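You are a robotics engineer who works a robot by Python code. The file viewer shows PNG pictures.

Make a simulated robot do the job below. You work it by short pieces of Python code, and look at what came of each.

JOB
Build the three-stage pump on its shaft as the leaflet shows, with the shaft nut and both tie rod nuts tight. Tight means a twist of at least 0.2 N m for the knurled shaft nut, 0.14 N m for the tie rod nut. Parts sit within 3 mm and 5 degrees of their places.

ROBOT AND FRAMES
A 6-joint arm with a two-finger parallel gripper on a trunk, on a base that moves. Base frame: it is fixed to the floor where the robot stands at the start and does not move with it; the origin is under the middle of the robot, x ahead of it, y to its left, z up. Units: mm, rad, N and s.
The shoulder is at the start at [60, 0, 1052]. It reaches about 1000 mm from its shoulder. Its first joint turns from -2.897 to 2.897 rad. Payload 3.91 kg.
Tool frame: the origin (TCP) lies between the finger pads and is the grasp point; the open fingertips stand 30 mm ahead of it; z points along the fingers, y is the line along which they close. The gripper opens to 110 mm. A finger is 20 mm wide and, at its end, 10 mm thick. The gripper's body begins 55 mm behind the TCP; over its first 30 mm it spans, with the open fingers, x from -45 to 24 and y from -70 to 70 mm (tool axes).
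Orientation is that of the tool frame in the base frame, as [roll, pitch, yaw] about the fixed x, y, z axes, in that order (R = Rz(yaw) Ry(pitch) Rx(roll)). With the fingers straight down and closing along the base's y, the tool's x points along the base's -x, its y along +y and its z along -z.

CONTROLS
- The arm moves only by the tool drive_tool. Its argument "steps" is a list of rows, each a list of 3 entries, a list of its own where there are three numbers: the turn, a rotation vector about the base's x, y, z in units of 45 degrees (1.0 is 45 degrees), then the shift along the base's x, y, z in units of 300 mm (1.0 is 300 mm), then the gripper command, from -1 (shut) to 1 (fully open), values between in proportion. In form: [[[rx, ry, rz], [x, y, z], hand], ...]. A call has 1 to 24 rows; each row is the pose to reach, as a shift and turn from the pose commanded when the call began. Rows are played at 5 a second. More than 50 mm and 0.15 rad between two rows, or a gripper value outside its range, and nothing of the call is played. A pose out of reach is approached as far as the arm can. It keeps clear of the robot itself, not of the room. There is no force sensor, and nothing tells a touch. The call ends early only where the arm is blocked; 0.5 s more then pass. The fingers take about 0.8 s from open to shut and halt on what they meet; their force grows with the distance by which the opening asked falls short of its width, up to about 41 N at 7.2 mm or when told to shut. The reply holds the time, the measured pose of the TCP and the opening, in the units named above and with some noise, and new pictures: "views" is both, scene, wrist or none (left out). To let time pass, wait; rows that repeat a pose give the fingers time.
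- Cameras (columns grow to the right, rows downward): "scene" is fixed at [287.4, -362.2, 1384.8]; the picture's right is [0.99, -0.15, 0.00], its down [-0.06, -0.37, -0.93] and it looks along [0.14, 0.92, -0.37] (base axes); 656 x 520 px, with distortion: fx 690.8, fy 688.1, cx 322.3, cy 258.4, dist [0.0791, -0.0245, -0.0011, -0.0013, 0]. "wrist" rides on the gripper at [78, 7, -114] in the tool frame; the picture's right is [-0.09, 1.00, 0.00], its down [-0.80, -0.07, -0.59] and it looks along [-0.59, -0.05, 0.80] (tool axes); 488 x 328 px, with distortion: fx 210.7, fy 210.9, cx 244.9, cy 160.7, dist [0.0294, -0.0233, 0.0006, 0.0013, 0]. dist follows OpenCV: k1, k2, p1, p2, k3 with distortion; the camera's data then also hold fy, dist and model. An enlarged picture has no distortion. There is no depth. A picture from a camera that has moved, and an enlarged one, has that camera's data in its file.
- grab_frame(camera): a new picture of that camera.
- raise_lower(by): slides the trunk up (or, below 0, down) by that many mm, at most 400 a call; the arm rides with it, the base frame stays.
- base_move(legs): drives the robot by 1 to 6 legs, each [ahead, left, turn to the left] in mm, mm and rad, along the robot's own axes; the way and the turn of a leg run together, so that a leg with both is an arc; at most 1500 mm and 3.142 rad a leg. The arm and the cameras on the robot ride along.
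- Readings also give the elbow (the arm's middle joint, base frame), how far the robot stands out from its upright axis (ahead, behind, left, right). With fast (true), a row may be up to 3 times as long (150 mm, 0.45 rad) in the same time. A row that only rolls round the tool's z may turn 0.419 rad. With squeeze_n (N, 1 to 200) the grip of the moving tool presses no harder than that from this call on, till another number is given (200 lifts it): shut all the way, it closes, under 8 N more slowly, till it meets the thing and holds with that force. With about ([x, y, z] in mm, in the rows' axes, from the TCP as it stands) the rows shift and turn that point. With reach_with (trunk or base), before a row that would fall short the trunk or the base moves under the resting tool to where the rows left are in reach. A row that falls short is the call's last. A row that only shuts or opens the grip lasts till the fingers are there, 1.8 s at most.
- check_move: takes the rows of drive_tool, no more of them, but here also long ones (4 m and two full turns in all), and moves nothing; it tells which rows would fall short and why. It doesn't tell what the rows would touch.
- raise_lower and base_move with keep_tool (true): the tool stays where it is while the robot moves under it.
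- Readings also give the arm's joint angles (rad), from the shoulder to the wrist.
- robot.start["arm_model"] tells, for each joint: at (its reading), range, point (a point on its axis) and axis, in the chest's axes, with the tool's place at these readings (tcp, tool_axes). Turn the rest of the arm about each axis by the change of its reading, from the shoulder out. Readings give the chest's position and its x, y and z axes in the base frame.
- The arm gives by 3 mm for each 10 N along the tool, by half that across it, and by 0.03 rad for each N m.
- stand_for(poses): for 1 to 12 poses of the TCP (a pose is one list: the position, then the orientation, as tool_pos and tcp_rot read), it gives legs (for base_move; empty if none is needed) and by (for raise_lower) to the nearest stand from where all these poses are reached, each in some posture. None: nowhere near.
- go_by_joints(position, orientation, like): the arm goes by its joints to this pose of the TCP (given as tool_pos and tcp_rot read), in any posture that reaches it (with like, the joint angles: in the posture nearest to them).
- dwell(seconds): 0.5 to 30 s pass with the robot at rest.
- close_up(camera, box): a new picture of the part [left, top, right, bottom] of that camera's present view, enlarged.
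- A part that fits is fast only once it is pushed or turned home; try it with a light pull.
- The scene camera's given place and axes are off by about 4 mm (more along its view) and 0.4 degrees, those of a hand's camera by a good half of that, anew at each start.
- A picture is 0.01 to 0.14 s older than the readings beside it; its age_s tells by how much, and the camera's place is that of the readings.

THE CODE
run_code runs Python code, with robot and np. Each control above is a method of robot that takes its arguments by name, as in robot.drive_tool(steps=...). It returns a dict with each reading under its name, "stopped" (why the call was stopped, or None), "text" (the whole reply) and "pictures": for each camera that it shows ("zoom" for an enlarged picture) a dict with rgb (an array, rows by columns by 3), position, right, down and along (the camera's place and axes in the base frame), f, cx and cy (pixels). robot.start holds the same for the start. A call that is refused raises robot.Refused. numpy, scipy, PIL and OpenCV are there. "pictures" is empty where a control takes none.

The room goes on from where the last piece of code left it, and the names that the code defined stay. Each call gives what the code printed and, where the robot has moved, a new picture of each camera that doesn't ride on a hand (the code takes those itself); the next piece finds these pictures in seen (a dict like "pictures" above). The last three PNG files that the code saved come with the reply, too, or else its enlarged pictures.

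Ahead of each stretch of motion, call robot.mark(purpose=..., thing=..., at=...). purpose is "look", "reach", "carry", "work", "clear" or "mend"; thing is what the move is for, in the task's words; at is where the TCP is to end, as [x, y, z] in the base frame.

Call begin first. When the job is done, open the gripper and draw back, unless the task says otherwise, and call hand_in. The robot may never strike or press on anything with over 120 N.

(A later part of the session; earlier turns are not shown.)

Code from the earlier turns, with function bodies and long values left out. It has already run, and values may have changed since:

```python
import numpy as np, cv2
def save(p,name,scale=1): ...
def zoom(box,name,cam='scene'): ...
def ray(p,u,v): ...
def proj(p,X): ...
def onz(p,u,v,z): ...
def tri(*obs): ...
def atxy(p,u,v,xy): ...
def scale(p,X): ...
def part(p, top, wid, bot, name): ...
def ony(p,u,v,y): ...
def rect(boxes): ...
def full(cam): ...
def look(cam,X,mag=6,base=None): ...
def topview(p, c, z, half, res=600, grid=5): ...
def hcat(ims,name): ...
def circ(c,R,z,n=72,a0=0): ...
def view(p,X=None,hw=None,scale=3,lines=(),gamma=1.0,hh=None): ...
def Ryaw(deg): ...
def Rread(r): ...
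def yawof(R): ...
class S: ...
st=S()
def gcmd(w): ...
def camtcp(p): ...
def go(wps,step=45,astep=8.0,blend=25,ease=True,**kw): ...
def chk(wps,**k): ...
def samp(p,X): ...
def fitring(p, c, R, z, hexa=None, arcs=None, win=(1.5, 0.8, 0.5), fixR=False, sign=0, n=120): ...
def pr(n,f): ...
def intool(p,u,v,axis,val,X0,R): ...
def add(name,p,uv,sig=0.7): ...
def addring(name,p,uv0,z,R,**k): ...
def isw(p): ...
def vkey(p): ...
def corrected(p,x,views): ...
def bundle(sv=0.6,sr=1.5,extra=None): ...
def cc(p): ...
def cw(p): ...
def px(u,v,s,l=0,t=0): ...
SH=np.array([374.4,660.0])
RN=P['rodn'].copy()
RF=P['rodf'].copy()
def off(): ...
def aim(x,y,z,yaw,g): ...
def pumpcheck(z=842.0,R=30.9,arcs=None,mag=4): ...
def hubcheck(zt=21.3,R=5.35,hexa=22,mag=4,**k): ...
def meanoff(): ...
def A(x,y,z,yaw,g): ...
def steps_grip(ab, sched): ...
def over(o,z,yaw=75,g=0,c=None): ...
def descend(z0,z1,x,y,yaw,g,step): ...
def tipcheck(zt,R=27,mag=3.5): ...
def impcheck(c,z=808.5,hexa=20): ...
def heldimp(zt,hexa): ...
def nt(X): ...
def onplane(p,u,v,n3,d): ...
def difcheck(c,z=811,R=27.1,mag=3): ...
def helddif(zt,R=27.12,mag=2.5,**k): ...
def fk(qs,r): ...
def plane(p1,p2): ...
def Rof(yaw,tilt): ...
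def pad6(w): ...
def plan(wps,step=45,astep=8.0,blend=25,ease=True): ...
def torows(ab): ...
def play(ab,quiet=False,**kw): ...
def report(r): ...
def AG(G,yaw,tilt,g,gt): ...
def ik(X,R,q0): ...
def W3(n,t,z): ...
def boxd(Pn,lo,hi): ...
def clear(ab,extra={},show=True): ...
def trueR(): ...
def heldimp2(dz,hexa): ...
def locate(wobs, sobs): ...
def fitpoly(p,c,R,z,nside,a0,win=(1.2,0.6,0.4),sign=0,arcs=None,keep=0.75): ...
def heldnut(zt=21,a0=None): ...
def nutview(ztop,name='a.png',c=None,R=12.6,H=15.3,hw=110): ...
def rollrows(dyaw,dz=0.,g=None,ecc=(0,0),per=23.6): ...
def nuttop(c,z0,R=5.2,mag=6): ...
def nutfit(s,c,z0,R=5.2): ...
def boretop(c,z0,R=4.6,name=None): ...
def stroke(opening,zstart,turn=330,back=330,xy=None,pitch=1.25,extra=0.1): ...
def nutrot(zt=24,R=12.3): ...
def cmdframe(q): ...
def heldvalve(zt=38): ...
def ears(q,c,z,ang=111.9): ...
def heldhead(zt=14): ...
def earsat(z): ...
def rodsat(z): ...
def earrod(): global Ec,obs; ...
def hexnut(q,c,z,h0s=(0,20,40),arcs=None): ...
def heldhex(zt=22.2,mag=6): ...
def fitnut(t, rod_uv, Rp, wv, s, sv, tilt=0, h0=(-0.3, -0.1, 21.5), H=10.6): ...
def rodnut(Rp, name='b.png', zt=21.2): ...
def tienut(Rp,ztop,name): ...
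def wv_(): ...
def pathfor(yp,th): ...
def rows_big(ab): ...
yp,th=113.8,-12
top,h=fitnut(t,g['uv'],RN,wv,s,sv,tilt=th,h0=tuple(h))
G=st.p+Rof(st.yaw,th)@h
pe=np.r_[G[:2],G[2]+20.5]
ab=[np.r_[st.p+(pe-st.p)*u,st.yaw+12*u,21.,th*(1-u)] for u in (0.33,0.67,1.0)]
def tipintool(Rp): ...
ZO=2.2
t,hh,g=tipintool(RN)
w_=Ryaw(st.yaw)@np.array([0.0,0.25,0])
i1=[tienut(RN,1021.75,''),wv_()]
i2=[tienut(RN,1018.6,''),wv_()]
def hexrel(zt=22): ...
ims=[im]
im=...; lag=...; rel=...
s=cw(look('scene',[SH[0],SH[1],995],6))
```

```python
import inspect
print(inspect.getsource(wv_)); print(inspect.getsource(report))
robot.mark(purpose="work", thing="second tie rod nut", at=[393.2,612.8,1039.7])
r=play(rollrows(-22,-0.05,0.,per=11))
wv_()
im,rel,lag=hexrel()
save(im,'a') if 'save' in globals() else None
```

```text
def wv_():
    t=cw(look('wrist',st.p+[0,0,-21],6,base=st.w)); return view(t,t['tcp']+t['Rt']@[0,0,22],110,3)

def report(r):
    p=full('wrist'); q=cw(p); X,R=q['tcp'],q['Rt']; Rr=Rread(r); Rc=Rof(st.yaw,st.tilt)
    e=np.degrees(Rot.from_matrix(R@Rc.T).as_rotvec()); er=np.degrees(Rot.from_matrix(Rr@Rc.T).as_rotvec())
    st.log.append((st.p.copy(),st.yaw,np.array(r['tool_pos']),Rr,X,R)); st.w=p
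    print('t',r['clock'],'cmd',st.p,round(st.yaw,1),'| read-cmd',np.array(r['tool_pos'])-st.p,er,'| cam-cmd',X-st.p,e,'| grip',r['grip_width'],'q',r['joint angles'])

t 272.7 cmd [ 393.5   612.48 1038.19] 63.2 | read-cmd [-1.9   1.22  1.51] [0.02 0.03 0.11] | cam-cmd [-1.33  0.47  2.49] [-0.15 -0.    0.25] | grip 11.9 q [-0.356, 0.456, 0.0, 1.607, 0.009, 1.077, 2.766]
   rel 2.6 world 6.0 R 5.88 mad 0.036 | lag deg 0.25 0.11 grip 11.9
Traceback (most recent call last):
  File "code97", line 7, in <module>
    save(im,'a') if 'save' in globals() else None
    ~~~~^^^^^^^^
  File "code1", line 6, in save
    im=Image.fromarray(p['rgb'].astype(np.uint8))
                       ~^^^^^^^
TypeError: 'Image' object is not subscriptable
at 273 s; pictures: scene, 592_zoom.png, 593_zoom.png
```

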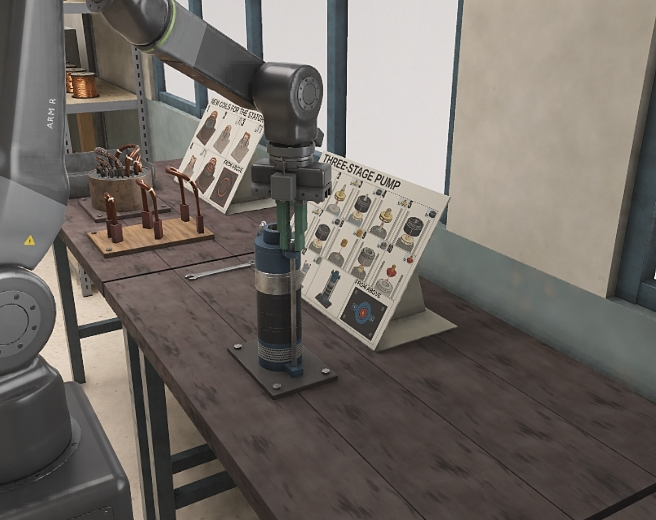

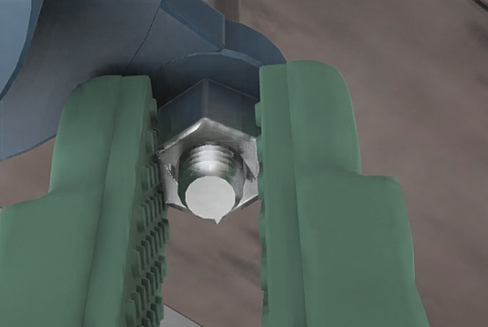

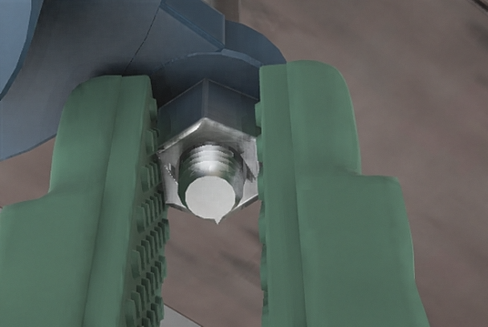

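```python
r=stroke(21.,1038.3,turn=20,back=120,extra=0)
im,rel,lag=hexrel()
im.save('a.png')
```

```text
t 276.4 cmd [ 393.5   612.48 1038.23] 163.2 | read-cmd [-2.1   2.22  1.37] [-0.18  0.11  0.15] | cam-cmd [0.5  1.51 1.06] [ 0.06 -0.01  0.26] | grip 11.9 q [-0.356, 0.456, 0.0, 1.609, 0.01, 1.073, 1.019]
   rel 2.1 world 45.6 R 6.07 mad 0.017 | lag deg 0.25 0.15 grip 11.9
at 276 s; pictures: scene, a.png
```

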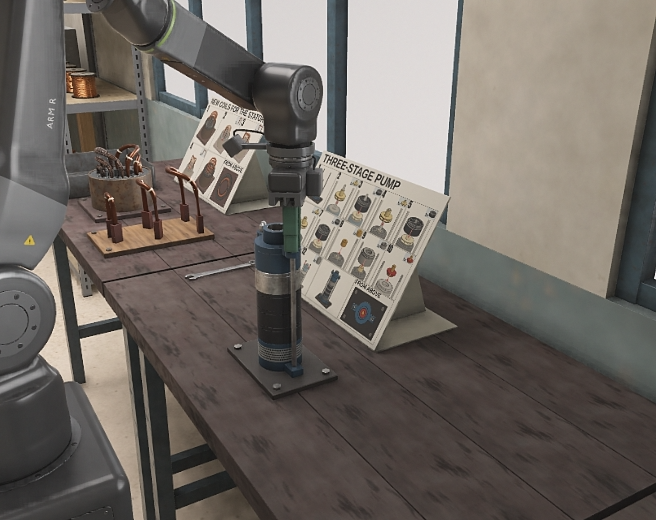

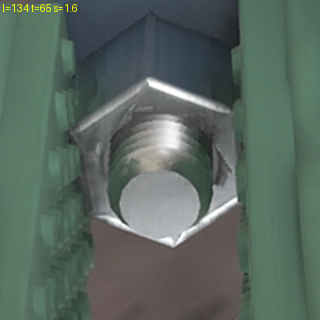

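```python
r=play(rollrows(-30,-0.05,0.,per=15))
im,rel,lag=hexrel()
im.save('a.png')
for l in st.log[-14:]:
    p,y,tp,Rr,X,R=l
    print(np.round(p,2),round(y,1),'lag read',round((yawof(Rr)-y+180)%360-180,2),'cam',round((yawof(R)-y+180)%360-180,2),'dz',round(tp[2]-p[2],2),round(X[2]-p[2],2))
```

```text
t 277.3 cmd [ 393.5   612.48 1038.18] 133.2 | read-cmd [-2.    2.22  1.42] [-0.19 -0.05 -0.22] | cam-cmd [-1.05  1.76  2.54] [ 0.03  0.06 -0.21] | grip 13.9 q [-0.356, 0.456, 0.0, 1.609, 0.01, 1.073, 1.55]
   rel -26.5 world 46.5 R 6.03 mad 0.055 | lag deg -0.21 -0.22 grip 13.9
[ 395.19  616.49 1044.09] 245.2 lag read -0.54 cam -0.35 dz 2.61 0.88
[ 393.48  612.73 1041.41] 365.2 lag read -0.22 cam -0.21 dz 0.89 1.62
[ 393.5   612.48 1039.81] 65.2 lag read -0.23 cam -0.14 dz 1.69 2.4
[ 393.5   612.48 1039.16] 65.2 lag read -0.4 cam -0.4 dz 2.64 2.34
[ 393.5   612.48 1038.66] 65.2 lag read -0.63 cam -0.53 dz 1.94 0.66
[ 393.5   612.48 1038.36] 65.2 lag read -0.23 cam -0.14 dz 1.64 2.08
[ 393.5   612.48 1038.47] 185.2 lag read 0.05 cam 0.08 dz 1.62 2.83
[ 393.5   612.48 1038.42] 160.2 lag read -0.17 cam -0.15 dz 1.59 2.37
[ 393.5   612.48 1038.36] 135.2 lag read -0.21 cam -0.15 dz 1.55 2.37
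[ 393.5   612.48 1038.3 ] 110.2 lag read 0.04 cam 0.09 dz 1.61 0.67
[ 393.5   612.48 1038.24] 85.2 lag read -0.0 cam 0.06 dz 1.56 2.26
[ 393.5   612.48 1038.19] 63.2 lag read 0.11 cam 0.25 dz 1.51 2.49
[ 393.5   612.48 1038.23] 163.2 lag read 0.15 cam 0.25 dz 1.37 1.06
[ 393.5   612.48 1038.18] 133.2 lag read -0.22 cam -0.21 dz 1.42 2.54
at 277 s; pictures: scene, a.png
```

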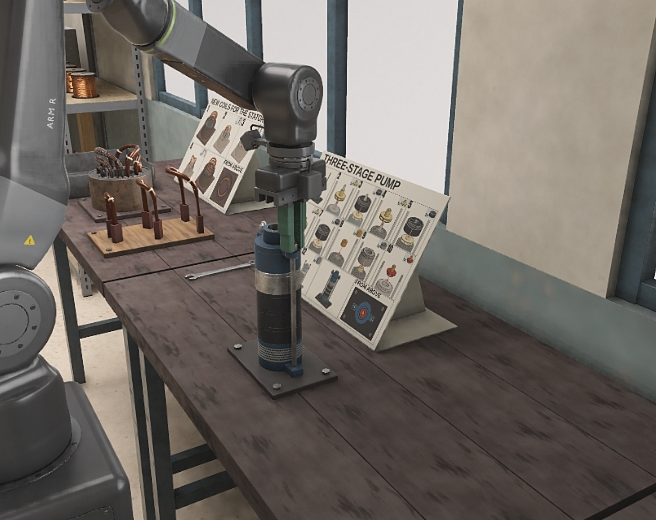

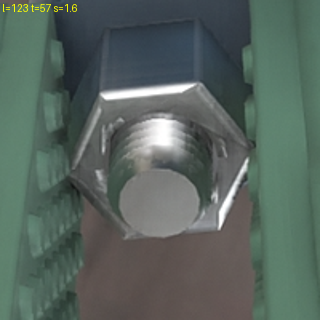

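```python
robot.mark(purpose="clear", thing="second tie rod nut", at=[393.2,612.8,1076])
play([np.r_[st.p,st.yaw,21.,0]],quiet=True)
robot.mark(purpose="reach", thing="first tie rod nut", at=[355.5,706.7,1039.5])
p0=st.p.copy()
wps=[[p0[0],p0[1],1078,st.yaw+16,21.,0],[355.82,706.41,1078,236.,21.,0],[355.82,706.41,1038.0,244.2,21.,0]]
ab=plan(wps,step=25,astep=8.0,blend=12)
print(len(ab))
for a in ab: print(np.round(a,1))
print(clear(ab))
```

```text
17
[ 393.5  612.5 1045.7  136.2   21.     0. ]
[ 393.5  612.5 1060.7  142.2   21.     0. ]
[ 392.6  614.7 1074.3  149.8   21.     0. ]
[ 390.   621.3 1077.8  157.3   21.     0. ]
[ 386.7  629.4 1078.   164.8   21.     0. ]
[ 383.5  637.5 1078.   172.3   21.     0. ]
[ 380.2  645.7 1078.   179.9   21.     0. ]
[ 376.9  653.8 1078.   187.4   21.     0. ]
[ 373.7  661.9 1078.   194.9   21.     0. ]
[ 370.4  670.1 1078.   202.4   21.     0. ]
[ 367.1  678.2 1078.   210.    21.     0. ]
[ 363.9  686.4 1078.   217.5   21.     0. ]
[ 360.6  694.5 1078.   225.    21.     0. ]
[ 357.5  702.2 1076.2  232.5   21.     0. ]
[ 355.8  706.4 1061.5  239.4   21.     0. ]
[ 355.8  706.4 1045.8  242.6   21.     0. ]
[ 355.8  706.4 1038.   244.2   21.     0. ]
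17 rows; near: {('rods', 'finger'): (np.float64(6.0), 15), ('stack', 'finger'): (np.float64(2.5), 16)} q min [-0.56  0.4   0.    1.47  0.01  1.1  -0.19] q max [-0.35  0.51  0.    1.6   0.01  1.21  1.5 ]
{('leaflet', 'finger'): (np.float64(238.3), 16), ('leaflet', 'body'): (np.float64(248.5), 0), ('leaflet', 'box'): (np.float64(261.0), 16), ('leaflet', 'ring'): (np.float64(289.5), 16), ('leaflet', 'cam'): (np.float64(328.1), 0), ('leaflet', 'wrist'): (np.float64(291.4), 16), ('leaflet', 'fork'): (np.float64(357.7), 0), ('rods', 'finger'): (np.float64(6.0), 15), ('rods', 'body'): (np.float64(71.0), 16), ('rods', 'box'): (np.float64(73.3), 16), ('rods', 'ring'): (np.float64(116.0), 16), ('rods', 'cam'): (np.float64(125.4), 0), ('rods', 'wrist'): (np.float64(151.0), 16), ('rods', 'fork'): (np.float64(193.1), 16), ('wall', 'finger'): (np.float64(405.5), 1), ('wall', 'body'): (np.float64(377.6), 0), ('wall', 'box'): (np.float64(390.5), 7), ('wall', 'ring'): (np.float64(401.1), 0), ('wall', 'cam'): (np.float64(437.8), 0), ('wall', 'wrist'): (np.float64(383.3), 14), ('wall', 'fork'): (np.float64(422.0), 0), ('stack', 'finger'): (np.float64(2.5), 16), ('stack', 'body'): (np.float64(64.8), 16), ('stack', 'box'): (np.float64(74.5), 16), ('stack', 'ring'): (np.float64(109.8), 16), ('stack', 'cam'): (np.float64(116.2), 16), ('stack', 'wrist'): (np.float64(144.8), 16), ('stack', 'fork'): (np.float64(187.7), 0)}
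at 278 s; pictures: scene
```

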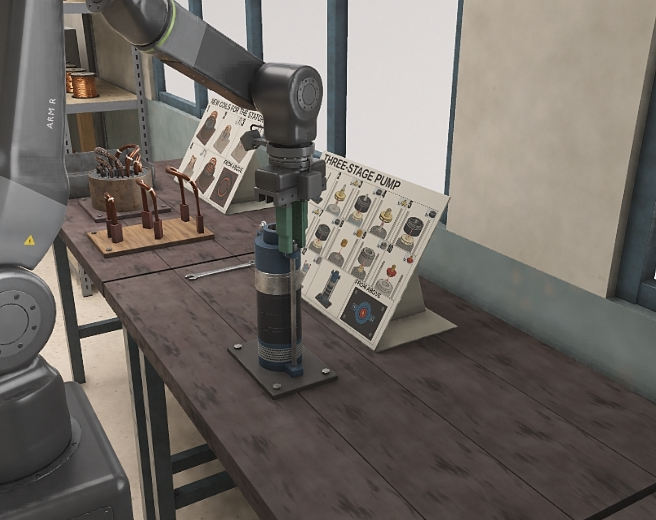

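```python
wps=[[p0[0],p0[1],1084,st.yaw+22,21.,0],[355.82,706.41,1084,230.,21.,0],[355.82,706.41,1062,240,21.,0]]
ab=plan(wps,step=25,astep=8.0,blend=12)
ab+= [np.r_[355.82,706.41,z,y,21.,0] for z,y in ((1053,242.5),(1044,244.2),(1038.0,244.2))]
for a in ab: print(np.round(a,1))
r=play(ab)
im,rel,lag=hexrel()
im.save('a.png')
print(tipintool(RF))
```

```text
[ 393.5  612.5 1044.4  136.2   21.     0. ]
[ 393.5  612.5 1057.   142.2   21.     0. ]
[ 393.5  612.5 1072.6  149.7   21.     0. ]
[ 392.   616.3 1081.9  157.3   21.     0. ]
[ 388.7  624.5 1084.   164.8   21.     0. ]
[ 384.9  634.  1084.   172.3   21.     0. ]
[ 381.1  643.4 1084.   179.8   21.     0. ]
[ 377.3  652.9 1084.   187.4   21.     0. ]
[ 373.5  662.3 1084.   194.9   21.     0. ]
[ 369.7  671.7 1084.   202.4   21.     0. ]
[ 365.9  681.2 1084.   209.9   21.     0. ]
[ 362.1  690.6 1084.   217.4   21.     0. ]
[ 358.5  699.7 1083.4  225.    21.     0. ]
[ 356.1  705.8 1077.5  232.5   21.     0. ]
[ 355.8  706.4 1067.5  237.5   21.     0. ]
[ 355.8  706.4 1062.   240.    21.     0. ]
[ 355.8  706.4 1053.   242.5   21.     0. ]
[ 355.8  706.4 1044.   244.2   21.     0. ]
[ 355.8  706.4 1038.   244.2   21.     0. ]
t 282.6 cmd [ 355.82  706.41 1038.  ] 244.2 | read-cmd [-1.92  1.19  1.  ] [-0.17  0.04 -0.51] | cam-cmd [-0.7   1.06  1.05] [-0.23  0.25 -0.22] | grip 20.6 q [-0.557, 0.517, 0.0, 1.515, 0.01, 1.108, -0.185]
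   rel -0.3 world 3.7 R 6.53 mad 0.027 | lag deg -0.22 -0.51 grip 20.6
tip in tool [-0.46 -1.4  16.7 ] 3.17 0.091
({'position': array([ 313.11,  642.33, 1151.97]), 'right': array([-0.86,  0.51,  0.  ]), 'down': array([0.41, 0.69, 0.59]), 'along': array([ 0.3 ,  0.51, -0.81]), 'f': 1264.1, 'cx': 252.0, 'cy': 310.1, 'age_s': 0.042, 'rgb': array([[[ 62,  79,  93],
        [ 65,  83,  96],
        [ 65,  82,  96],
        ...,
        [112, 102,  98],
        [110,  99,  97],
        [107,  97,  95]],

       [[ 63,  79,  92],
        [ 64,  80,  94],
        [ 64,  81,  94],
        ...,
        [110, 100,  97],
        [110, 101,  98],
        [110, 100,  98]],

       [[ 63,  80,  92],
        [ 65,  81,  94],
        [ 62,  79,  92],
        ...,
        [112, 101,  99],
        [113, 102, 100],
        [114, 104, 100]],

       ...,

       [[ 65,  85,  71],
        [ 66,  87,  72],
        [ 65,  86,  71],
        ...,
        [ 66,  85,  69],
        [ 66,  86,  71],
        [ 67,  86,  72]],

       [[ 66,  87,  72],
        [ 66,  87,  72],
        [ 65,  87,  71],
        ...,
        [ 65,  84,  69],
        [ 66,  85,  70],
        [ 66,  86,  71]],

       [[ 64,  86,  71],
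        [ 65,  86,  70],
        [ 65,  86,  71],
        ...,
        [ 66,  85,  70],
        [ 66,  86,  70],
        [ 65,  85,  70]]], shape=(327, 488, 3), dtype=uint8), 'cam': 'wrist', 'tcp': array([ 355.12,  707.47, 1039.05]), 'Rt': array([[-0.44, -0.9 , -0.  ],
       [-0.9 ,  0.44, -0.  ],
       [ 0.01,  0.  , -1.  ]]), 'corr': True, '_g': [array([[ 62.62,  64.38,  64.74, ..., 111.8 , 109.87, 107.95],
       [ 63.09,  64.  ,  64.13, ..., 111.35, 110.49, 110.23],
       [ 63.38,  63.88,  62.76, ..., 112.8 , 112.82, 113.24],
       ...,
       [ 65.44,  65.72,  65.  , ...,  66.06,  66.22,  66.58],
       [ 65.55,  65.63,  65.  , ...,  65.56,  65.89,  66.  ],
       [ 64.48,  65.  ,  65.  , ...,  65.88,  65.83,  65.31]], shape=(327, 488)), array([[ 79.6 ,  81.79,  81.68, ..., 101.66,  99.43,  97.84],
       [ 79.42,  80.44,  80.88, ..., 101.13, 100.68, 100.28],
       [ 79.94,  80.14,  79.42, ..., 101.72, 102.17, 102.99],
       ...,
       [ 85.72,  86.49,  86.22, ...,  85.17,  85.8 ,  85.86],
       [ 86.55,  86.74,  86.61, ...,  84.48,  85.25,  85.74],
       [ 86.17,  86.17,  86.28, ...,  84.86,  85.55,  85.28]], shape=(327, 488)), array([[93.31, 95.18, 95.4 , ..., 98.25, 97.02, 95.8 ],
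       [92.54, 93.91, 94.1 , ..., 98.24, 98.01, 97.89],
       [92.28, 93.11, 92.33, ..., 99.73, 99.7 , 99.69],
       ...,
       [71.44, 71.71, 71.17, ..., 69.76, 70.8 , 71.4 ],
       [71.66, 71.55, 71.11, ..., 69.49, 70.14, 70.85],
       [71.03, 70.59, 70.89, ..., 69.89, 70.  , 70.14]], shape=(327, 488))]}, array([-0.46, -1.4 , 16.7 ]), {'X': array([ 356.5 ,  707.2 , 1022.35]), 'R': np.float64(3.17), 'hex': np.float64(0.0), 'n': 120, 'mad': 0.091, 'uv': array([219.23, 191.95]), 'p': {'position': array([ 313.11,  642.33, 1151.97]), 'right': array([-0.86,  0.51,  0.  ]), 'down': array([0.41, 0.69, 0.59]), 'along': array([ 0.3 ,  0.51, -0.81]), 'f': 1264.1, 'cx': 252.0, 'cy': 310.1, 'age_s': 0.042, 'rgb': array([[[ 62,  79,  93],
        [ 65,  83,  96],
        [ 65,  82,  96],
        ...,
        [112, 102,  98],
        [110,  99,  97],
        [107,  97,  95]],

       [[ 63,  79,  92],
        [ 64,  80,  94],
        [ 64,  81,  94],
        ...,
        [110, 100,  97],
        [110, 101,  98],
        [110, 100,  98]],

       [[ 63,  80,  92],
        [ 65,  81,  94],
        [ 62,  79,  92],
        ...,
        [112, 101,  99],
        [113, 102, 100],
        [114, 104, 100]],

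       ...,

       [[ 65,  85,  71],
        [ 66,  87,  72],
        [ 65,  86,  71],
        ...,
        [ 66,  85,  69],
        [ 66,  86,  71],
        [ 67,  86,  72]],

       [[ 66,  87,  72],
        [ 66,  87,  72],
        [ 65,  87,  71],
        ...,
        [ 65,  84,  69],
        [ 66,  85,  70],
        [ 66,  86,  71]],

       [[ 64,  86,  71],
        [ 65,  86,  70],
        [ 65,  86,  71],
        ...,
        [ 66,  85,  70],
        [ 66,  86,  70],
        [ 65,  85,  70]]], shape=(327, 488, 3), dtype=uint8), 'cam': 'wrist', 'tcp': array([ 355.12,  707.47, 1039.05]), 'Rt': array([[-0.44, -0.9 , -0.  ],
       [-0.9 ,  0.44, -0.  ],
       [ 0.01,  0.  , -1.  ]]), 'corr': True, '_g': [array([[ 62.62,  64.38,  64.74, ..., 111.8 , 109.87, 107.95],
       [ 63.09,  64.  ,  64.13, ..., 111.35, 110.49, 110.23],
       [ 63.38,  63.88,  62.76, ..., 112.8 , 112.82, 113.24],
       ...,
       [ 65.44,  65.72,  65.  , ...,  66.06,  66.22,  66.58],
       [ 65.55,  65.63,  65.  , ...,  65.56,  65.89,  66.  ],
       [ 64.48,  65.  ,  65.  , ...,  65.88,  65.83,  65.31]], shape=(327, 488)), array([[ 79.6 ,  81.79,  81.68, ..., 101.66,  99.43,  97.84],
       [ 79.42,  80.44,  80.88, ..., 101.13, 100.68, 100.28],
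       [ 79.94,  80.14,  79.42, ..., 101.72, 102.17, 102.99],
       ...,
       [ 85.72,  86.49,  86.22, ...,  85.17,  85.8 ,  85.86],
       [ 86.55,  86.74,  86.61, ...,  84.48,  85.25,  85.74],
       [ 86.17,  86.17,  86.28, ...,  84.86,  85.55,  85.28]], shape=(327, 488)), array([[93.31, 95.18, 95.4 , ..., 98.25, 97.02, 95.8 ],
       [92.54, 93.91, 94.1 , ..., 98.24, 98.01, 97.89],
       [92.28, 93.11, 92.33, ..., 99.73, 99.7 , 99.69],
       ...,
       [71.44, 71.71, 71.17, ..., 69.76, 70.8 , 71.4 ],
       [71.66, 71.55, 71.11, ..., 69.49, 70.14, 70.85],
       [71.03, 70.59, 70.89, ..., 69.89, 70.  , 70.14]], shape=(327, 488))]}})
at 283 s; pictures: scene, a.png
```

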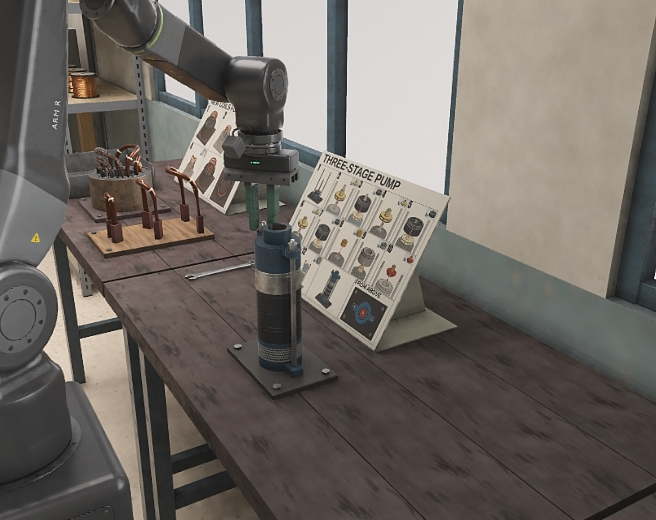

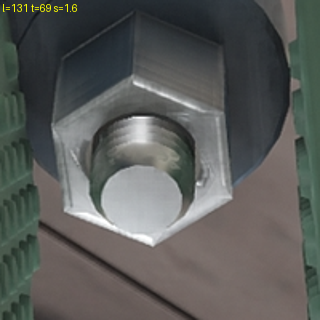

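```python
for l in st.log[-45:]:
    p,y,tp,Rr,X,R=l
    if p[1]>700: print(np.round(p,2),round(y,1),'read',tp,'cam',np.round(X,1),'lag read',round((yawof(Rr)-y+180)%360-180,2),'cam',round((yawof(R)-y+180)%360-180,2))
```

```text
[263.48 919.37 869.  ] 92.2 read [261.7 921.  870.2] cam [263.7 919.5 871.1] lag read -0.47 cam -0.39
[262.95 918.84 829.6 ] 92.2 read [261.1 919.9 832. ] cam [262.9 919.7 831.5] lag read -0.13 cam -0.11
[189.36 804.37 860.1 ] 112.2 read [187.  806.  862.4] cam [188.3 805.1 862.4] lag read -0.53 cam -0.45
[190.3  803.19 827.1 ] 112.2 read [188.5 805.  829.5] cam [189.6 802.6 829.7] lag read -0.13 cam -0.06
[ 356.98  705.88 1079.4 ] 394.2 read [ 356.1  705.6 1081.1] cam [ 355.7  705.4 1079.9] lag read -0.17 cam -0.13
[ 356.02  706.41 1041.9 ] 394.2 read [ 355.8  706.3 1044.6] cam [ 354.6  705.9 1044.2] lag read -0.28 cam -0.26
[ 356.02  706.41 1040.2 ] 64.2 read [ 355.5  707.4 1043.1] cam [ 356.2  706.3 1042.2] lag read -0.43 cam -0.4
[ 355.82  706.41 1039.46] 64.2 read [ 354.9  707.2 1041.3] cam [ 356.5  705.7 1041.2] lag read -0.43 cam -0.32
[ 355.82  706.41 1038.46] 64.2 read [ 355.9  705.7 1040.5] cam [ 355.3  705.8 1039.8] lag read -0.43 cam -0.39
[ 355.82  706.41 1037.86] 64.2 read [ 355.1  707.6 1039.4] cam [ 355.4  707.2 1037.5] lag read -0.66 cam -0.53
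[ 355.82  706.41 1037.78] 64.2 read [ 355.2  707.  1039. ] cam [ 356.6  705.3 1040. ] lag read -0.37 cam -0.33
[ 355.82  706.41 1038.  ] 244.2 read [ 353.9  707.6 1039. ] cam [ 355.1  707.5 1039.1] lag read -0.51 cam -0.22
at 283 s; pictures: none, as the robot has not moved
```

```python
robot.mark(purpose="work", thing="first tie rod nut", at=[355.9,706.3,1039.3])
play([np.r_[356.7,706.0,1038.1,244.2,21.,0],np.r_[356.7,706.0,1038.1,244.2,0.,0]],quiet=True)
r=play(rollrows(-40,-0.1,0.,per=14))
im,rel,lag=hexrel()
im.save('a.png')
_=tipintool(RF)
```

```text
t 284.2 cmd [ 356.7  706.  1038. ] 204.2 | read-cmd [-0.3  1.4  2.4] [-0.04 -0.14  0.18] | cam-cmd [-0.06  1.66  1.43] [ 0.08 -0.07  0.24] | grip 12.0 q [-0.553, 0.515, 0.0, 1.517, 0.007, 1.103, 0.504]
   rel 2.1 world 26.5 R 6.17 mad 0.033 | lag deg 0.24 0.18 grip 12.0
tip in tool [ 0.49 -0.14 16.7 ] 3.01 0.041
at 284 s; pictures: scene, a.png
```

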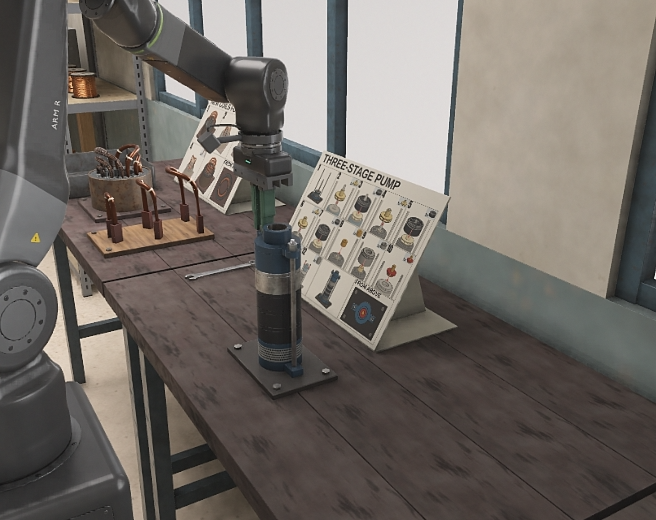

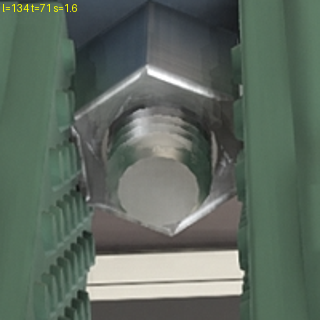

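```python
r=play(rollrows(-14,-0.03,0.,per=7))
im,rel,lag=hexrel()
im.save('a.png')
```

```text
t 284.9 cmd [ 356.7   706.   1037.97] 190.2 | read-cmd [-0.2   1.3   2.33] [-0.24 -0.16  0.15] | cam-cmd [0.03 0.71 1.99] [-0.2  -0.13  0.29] | grip 12.0 q [-0.555, 0.517, 0.0, 1.515, 0.005, 1.107, 0.749]
   rel 1.9 world 12.4 R 6.21 mad 0.031 | lag deg 0.29 0.15 grip 12.0
at 285 s; pictures: scene, a.png
```

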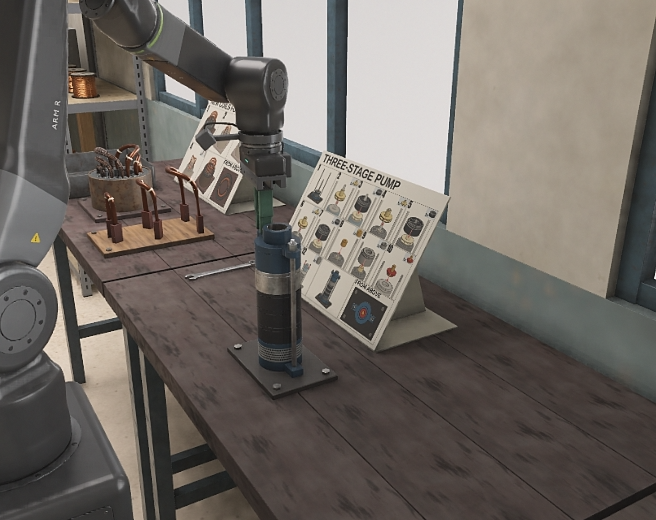

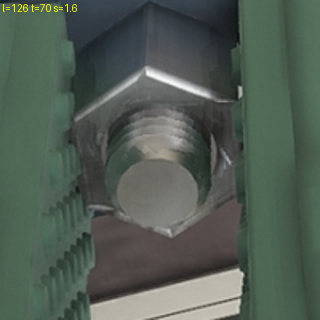

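```python
r=play(rollrows(-15,-0.03,0.,per=7.5))
im,rel,lag=hexrel()
im.save('a.png')
```

```text
t 285.6 cmd [ 356.7   706.   1037.94] 175.2 | read-cmd [-0.3   1.    2.36] [-0.29 -0.26  0.35] | cam-cmd [ 0.61 -0.01  0.75] [-0.16 -0.18  0.45] | grip 12.0 q [-0.557, 0.515, 0.0, 1.517, 0.002, 1.103, 1.011]
   rel 2.4 world 58.1 R 6.21 mad 0.029 | lag deg 0.45 0.35 grip 12.0
at 286 s; pictures: scene, a.png
```

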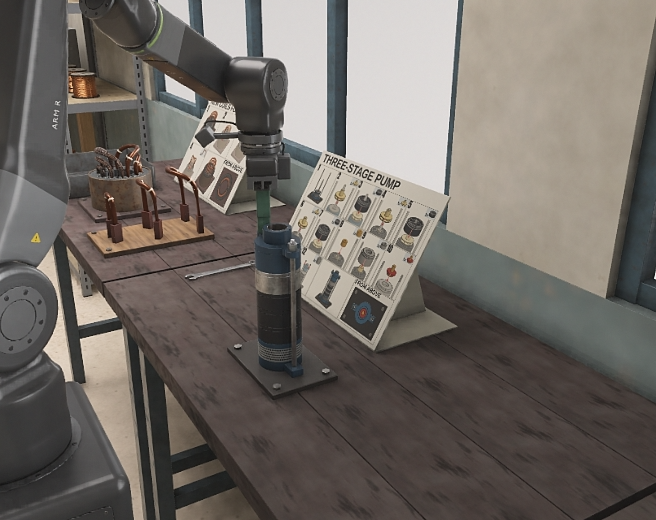

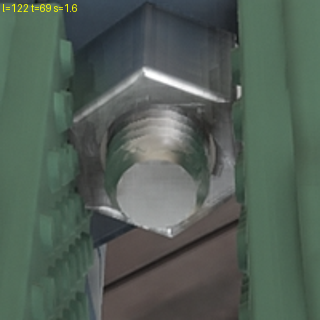

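```python
r=play(rollrows(-12,-0.02,0.,per=6))
im,rel,lag=hexrel()
im.save('a.png')
```

```text
t 286.3 cmd [ 356.7   706.   1037.92] 163.2 | read-cmd [-0.5   1.4   2.08] [-0.2  -0.36  0.09] | cam-cmd [0.2  0.18 0.4 ] [-0.19 -0.17  0.24] | grip 12.1 q [-0.555, 0.515, 0.0, 1.518, 0.002, 1.103, 1.223]
   rel 3.6 world 47.0 R 6.06 mad 0.022 | lag deg 0.24 0.09 grip 12.1
at 286 s; pictures: scene, a.png
```

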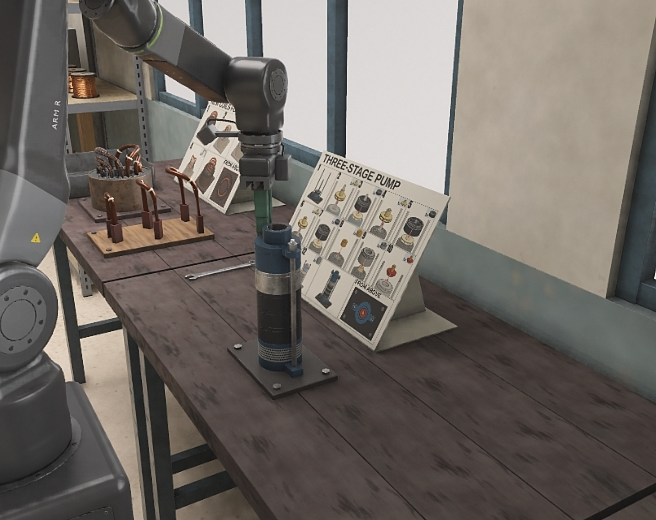

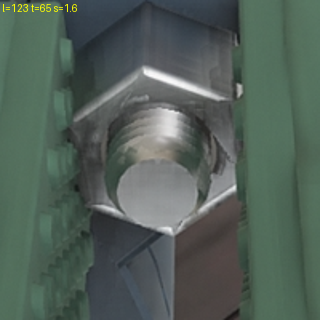

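```python
r=play(rollrows(-10,-0.02,0.,per=5))
im,rel,lag=hexrel()
im.save('a.png')
```

```text
t 287.1 cmd [ 356.7  706.  1037.9] 153.2 | read-cmd [-0.6  1.3  2.1] [-0.39 -0.19  0.18] | cam-cmd [0.92 1.01 1.54] [-0.2  -0.17  0.29] | grip 12.1 q [-0.557, 0.517, 0.0, 1.515, 0.002, 1.107, 1.398]
   rel 3.7 world 37.2 R 5.86 mad 0.014 | lag deg 0.29 0.18 grip 12.1
at 287 s; pictures: scene, a.png
```

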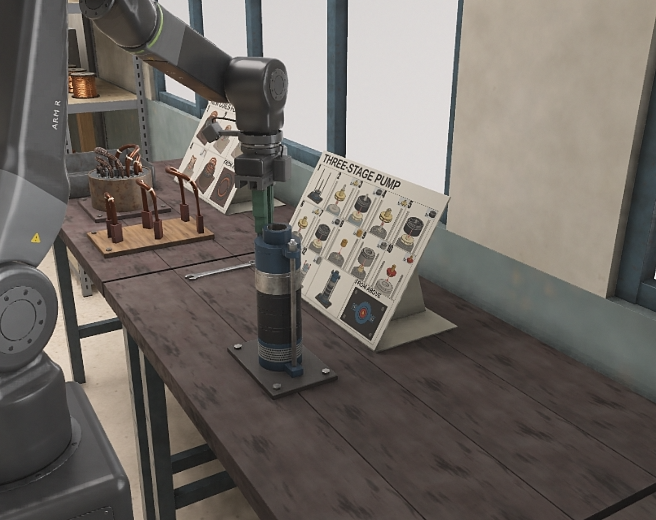

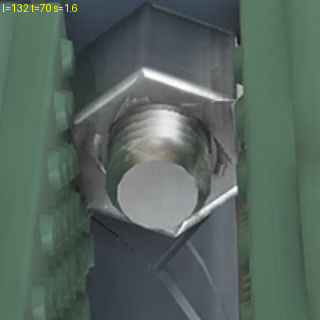

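```python
r=play(rollrows(-18,-0.05,0.,per=6))
im,rel,lag=hexrel()
im.save('a.png')
```

```text
t 288.0 cmd [ 356.7   706.   1037.85] 135.2 | read-cmd [-0.8   1.1   2.05] [-0.35 -0.22  0.59] | cam-cmd [-0.1   0.26  1.98] [-0.16 -0.19  0.56] | grip 12.0 q [-0.557, 0.515, 0.0, 1.517, 0.002, 1.107, 1.707]
   rel 4.6 world 20.4 R 6.19 mad 0.015 | lag deg 0.56 0.59 grip 12.0
at 288 s; pictures: scene, a.png
```

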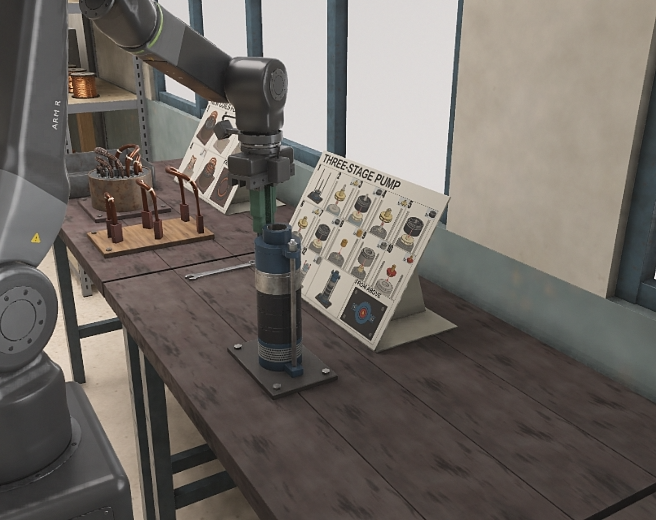

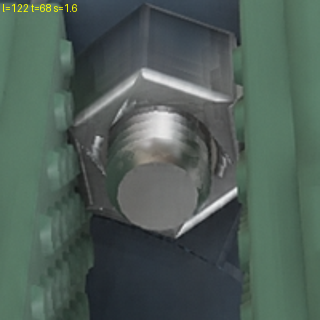

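```python
r=play(rollrows(-12,-0.02,0.,per=6))
im,rel,lag=hexrel()
im.save('a.png')
```

```text
t 288.7 cmd [ 356.7   706.   1037.83] 123.2 | read-cmd [-0.9   1.    2.07] [-0.45 -0.05  0.5 ] | cam-cmd [0.62 0.71 2.66] [-0.32 -0.02  0.53] | grip 12.0 q [-0.555, 0.517, 0.0, 1.515, 0.003, 1.11, 1.915]
   rel 4.7 world 8.4 R 6.19 mad 0.023 | lag deg 0.53 0.5 grip 12.0
at 289 s; pictures: scene, a.png
```

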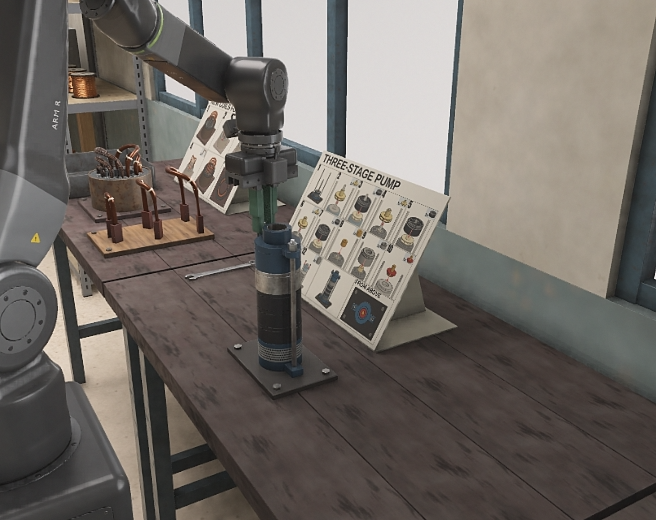

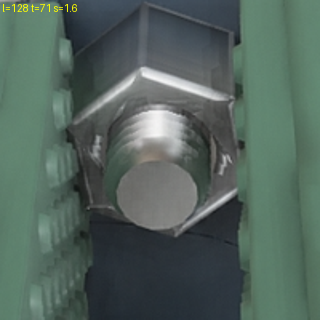

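```python
r=play(rollrows(-20,-0.04,0.,per=7))
im,rel,lag=hexrel()
im.save('a.png')
```

```text
t 289.7 cmd [ 356.7   706.   1037.79] 103.2 | read-cmd [-1.5   1.1   2.21] [-0.27 -0.1   0.16] | cam-cmd [-1.    0.89  1.54] [-0.06 -0.2   0.22] | grip 13.1 q [-0.555, 0.515, 0.0, 1.517, 0.007, 1.107, 2.267]
   rel 11.3 world 54.7 R 6.16 mad 0.024 | lag deg 0.22 0.16 grip 13.1
at 290 s; pictures: scene, a.png
```

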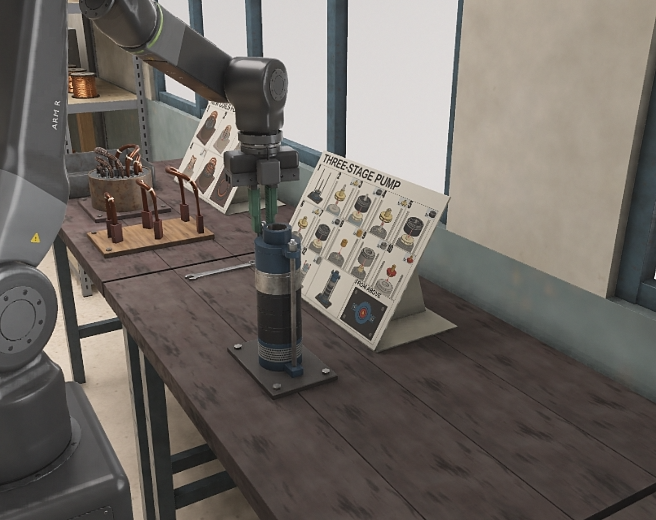

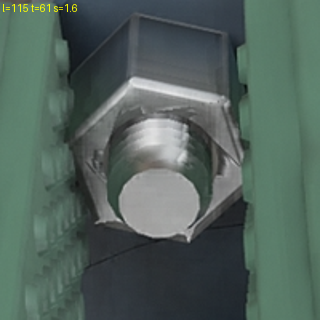

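```python
robot.mark(purpose="clear", thing="first tie rod nut", at=[355.9,706.3,1085])
r=play([np.r_[st.p,st.yaw,21.,0]])
im0,rel,lag=hexrel()
robot.mark(purpose="reach", thing="second tie rod nut", at=[393.0,613.2,1039.8])
p0=st.p.copy(); y0=st.yaw
T=(393.6,612.8)
wps=[[p0[0],p0[1],1084,y0+10,21.,0],[T[0],T[1],1084,160.,21.,0],[T[0],T[1],1062,165,21.,0]]
ab=plan(wps,step=22,astep=8.0,blend=12)
ab+= [np.r_[T[0],T[1],z,y,21.,0] for z,y in ((1053,166),(1044,166.2),(1038.3,166.2))]
for a in ab: print(np.round(a,1))
_=clear(ab)
r=play(ab)
im,rel,lag=hexrel()
_=tipintool(RN)
hcat([im0,im]).save('a.png')
```

```text
t 290.4 cmd [ 356.7   706.   1037.79] 103.2 | read-cmd [-1.    0.4   2.01] [-0.04 -0.1  -0.24] | cam-cmd [-0.72  0.56  1.49] [ 0.11 -0.21 -0.09] | grip 21.0 q [-0.555, 0.515, 0.0, 1.517, 0.009, 1.105, 2.272]
   rel 11.5 world 54.6 R 6.52 mad 0.016 | lag deg -0.1 -0.24 grip 21.0
[ 356.7  706.  1046.1  105.    21.     0. ]
[ 356.7  706.  1062.6  108.6   21.     0. ]
[ 358.   702.8 1081.4  114.2   21.     0. ]
[ 363.4  689.  1084.   121.8   21.     0. ]
[ 369.4  674.  1084.   129.3   21.     0. ]
[ 375.3  659.  1084.   136.8   21.     0. ]
[ 381.2  644.1 1084.   144.3   21.     0. ]
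[ 387.1  629.1 1084.   151.8   21.     0. ]
[ 392.5  615.5 1081.1  159.3   21.     0. ]
[ 393.6  612.8 1068.9  163.4   21.     0. ]
[ 393.6  612.8 1062.   165.    21.     0. ]
[ 393.6  612.8 1053.   166.    21.     0. ]
[ 393.6  612.8 1044.   166.2   21.     0. ]
[ 393.6  612.8 1038.3  166.2   21.     0. ]
14 rows; near: {('rods', 'finger'): (np.float64(6.1), 0), ('stack', 'finger'): (np.float64(2.2), 13)} q min [-0.55  0.4   0.    1.46  0.01  1.08  0.97] q max [-0.35  0.5   0.    1.61  0.01  1.23  2.24]
t 293.6 cmd [ 393.6  612.8 1038.3] 166.2 | read-cmd [-0.4  1.7  3.1] [-0.3   0.13 -0.39] | cam-cmd [0.21 1.12 2.57] [-0.3   0.2  -0.37] | grip 21.0 q [-0.356, 0.457, 0.0, 1.606, 0.009, 1.08, 0.977]
   rel 0.5 world 46.3 R 6.4 mad 0.064 | lag deg -0.37 -0.39 grip 21.0
tip in tool [-0.02 -0.3  17.  ] 3.07 0.074
Traceback (most recent call last):
  File "code111", line 15, in <module>
    hcat([im0,im]).save('a.png')
    ~~~~^^^^^^^^^^
TypeError: hcat() missing 1 required positional argument: 'name'
at 294 s; pictures: scene, 648_zoom.png, 651_zoom.png, 652_zoom.png
```

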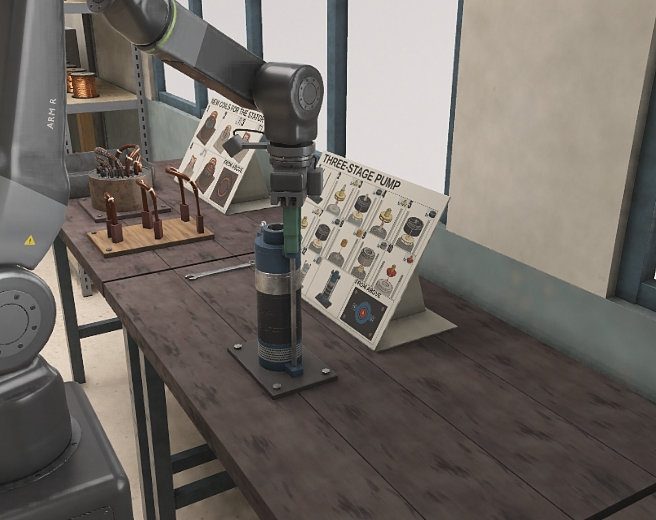

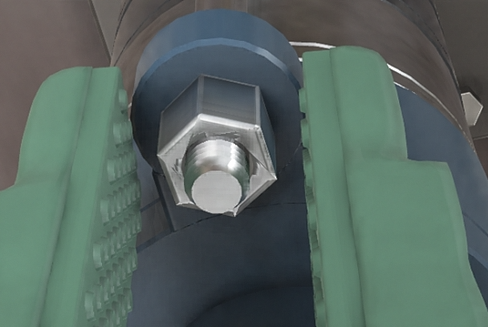

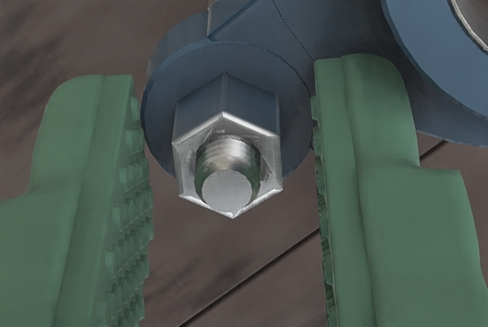

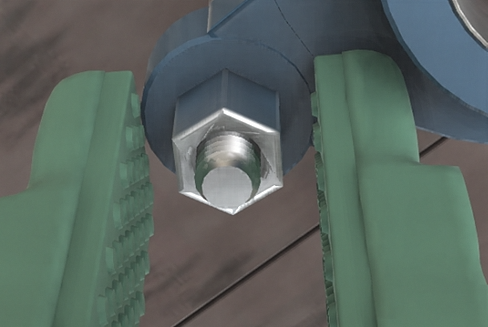

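```python
robot.mark(purpose="work", thing="second tie rod nut", at=[393.3,613.4,1040])
play([np.r_[393.7,612.9,1037.8,166.2,0.,0]],quiet=True)
r=play(rollrows(-15,-0.03,0.,per=5))
im,rel,lag=hexrel()
im.save('a.png')
```

```text
t 295.0 cmd [ 393.7   612.9  1037.77] 151.2 | read-cmd [-1.1   1.    2.13] [-0.26  0.08  0.58] | cam-cmd [-0.69  0.54  1.78] [-0.14  0.05  0.56] | grip 13.1 q [-0.356, 0.457, 0.0, 1.607, 0.009, 1.077, 1.223]
   rel 11.8 world 43.6 R 6.28 mad 0.056 | lag deg 0.56 0.58 grip 13.1
at 295 s; pictures: scene, a.png
```

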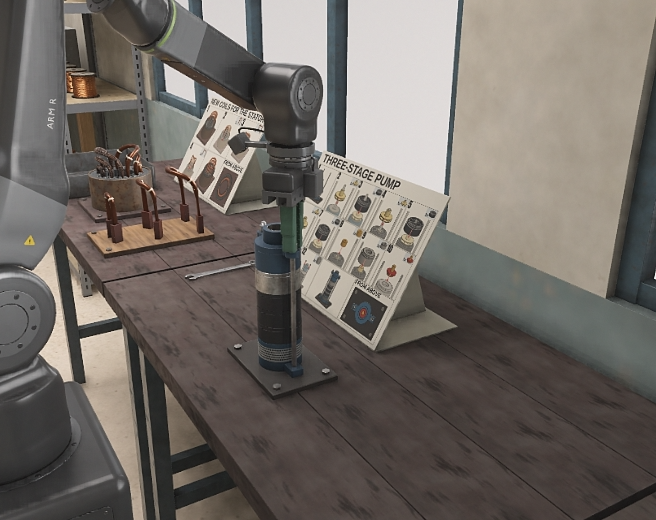

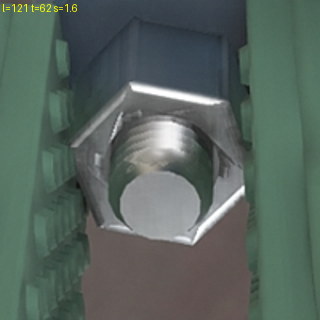

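```python
robot.mark(purpose="clear", thing="pump", at=[400,560,1170])
r=play([np.r_[st.p,st.yaw,21.,0]])
p0=st.p.copy(); y0=st.yaw
wps=[[p0[0],p0[1],1100,y0,21.,0],[400,560,1170,y0,21.,0]]
ab=plan(wps,step=30,astep=8.0,blend=25)
for a in ab:
    if a[2]>1085: a[4]=80.
for a in ab: print(np.round(a,1))
_=clear(ab)
print(robot.check_move(steps=torows([pad6(a) for a in ab]))['text'])
r=play(ab)
```

```text
t 295.8 cmd [ 393.7   612.9  1037.77] 151.2 | read-cmd [-1.    0.2   2.33] [-0.3   0.23  0.06] | cam-cmd [-0.18 -0.23  1.89] [-0.2   0.16  0.08] | grip 21.2 q [-0.356, 0.461, 0.0, 1.604, 0.009, 1.079, 1.234]
[ 393.7  612.9 1049.2  151.2   21.     0. ]
[ 393.7  612.9 1072.   151.2   21.     0. ]
[ 394.2  608.6 1100.1  151.2   80.     0. ]
[ 395.9  594.3 1124.6  151.2   80.     0. ]
[ 398.   577.2 1147.3  151.2   80.     0. ]
[ 399.3  565.7 1162.4  151.2   80.     0. ]
[ 400.   560.  1170.   151.2   80.     0. ]
7 rows; near: {('rods', 'finger'): (np.float64(6.5), 0), ('stack', 'finger'): (np.float64(8.0), 0)} q min [-0.36  0.27  0.    1.44  0.01  1.11  1.13] q max [-0.25  0.43  0.    1.59  0.01  1.43  1.23]
every row is in reach
t 297.6 cmd [ 400.  560. 1170.] 151.2 | read-cmd [-1.9  1.4  1.6] [ 0.07 -0.17 -0.11] | cam-cmd [-2.18  0.8   1.8 ] [ 0.23 -0.05  0.05] | grip 80.5 q [-0.248, 0.269, 0.0, 1.449, 0.01, 1.417, 1.129]
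at 298 s; pictures: scene
```

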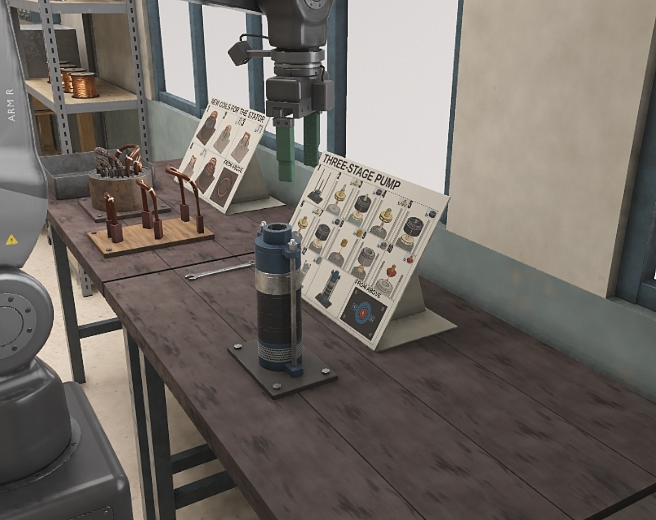

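```python
from PIL import Image
def im_(z,s=1):
    i=Image.fromarray(z['rgb'].astype(np.uint8)); return i.resize((int(i.width*s),int(i.height*s)),Image.LANCZOS)
b=full('scene')
z1=look('scene',np.array([374.4,660,990.]),6,base=b)
z2=look('scene',np.array([374.4,660,880.]),6,base=b)
hcat([im_(z1),im_(z2)],'a.png')
z3=robot.close_up(camera='scene',box=[280,145,460,350])['pictures']['zoom']
z4=robot.close_up(camera='scene',box=[180,200,400,400])['pictures']['zoom']
hcat([im_(z3,1.4),im_(z4,1.4)],'b.png')
w=full('wrist')
z5=look('wrist',np.array([374.4,660,1010.]),3,base=w)
hcat([im_(w,1.4),im_(z5,1.4)],'c.png')
```

```text
at 298 s; pictures: a.png, b.png, c.png
```

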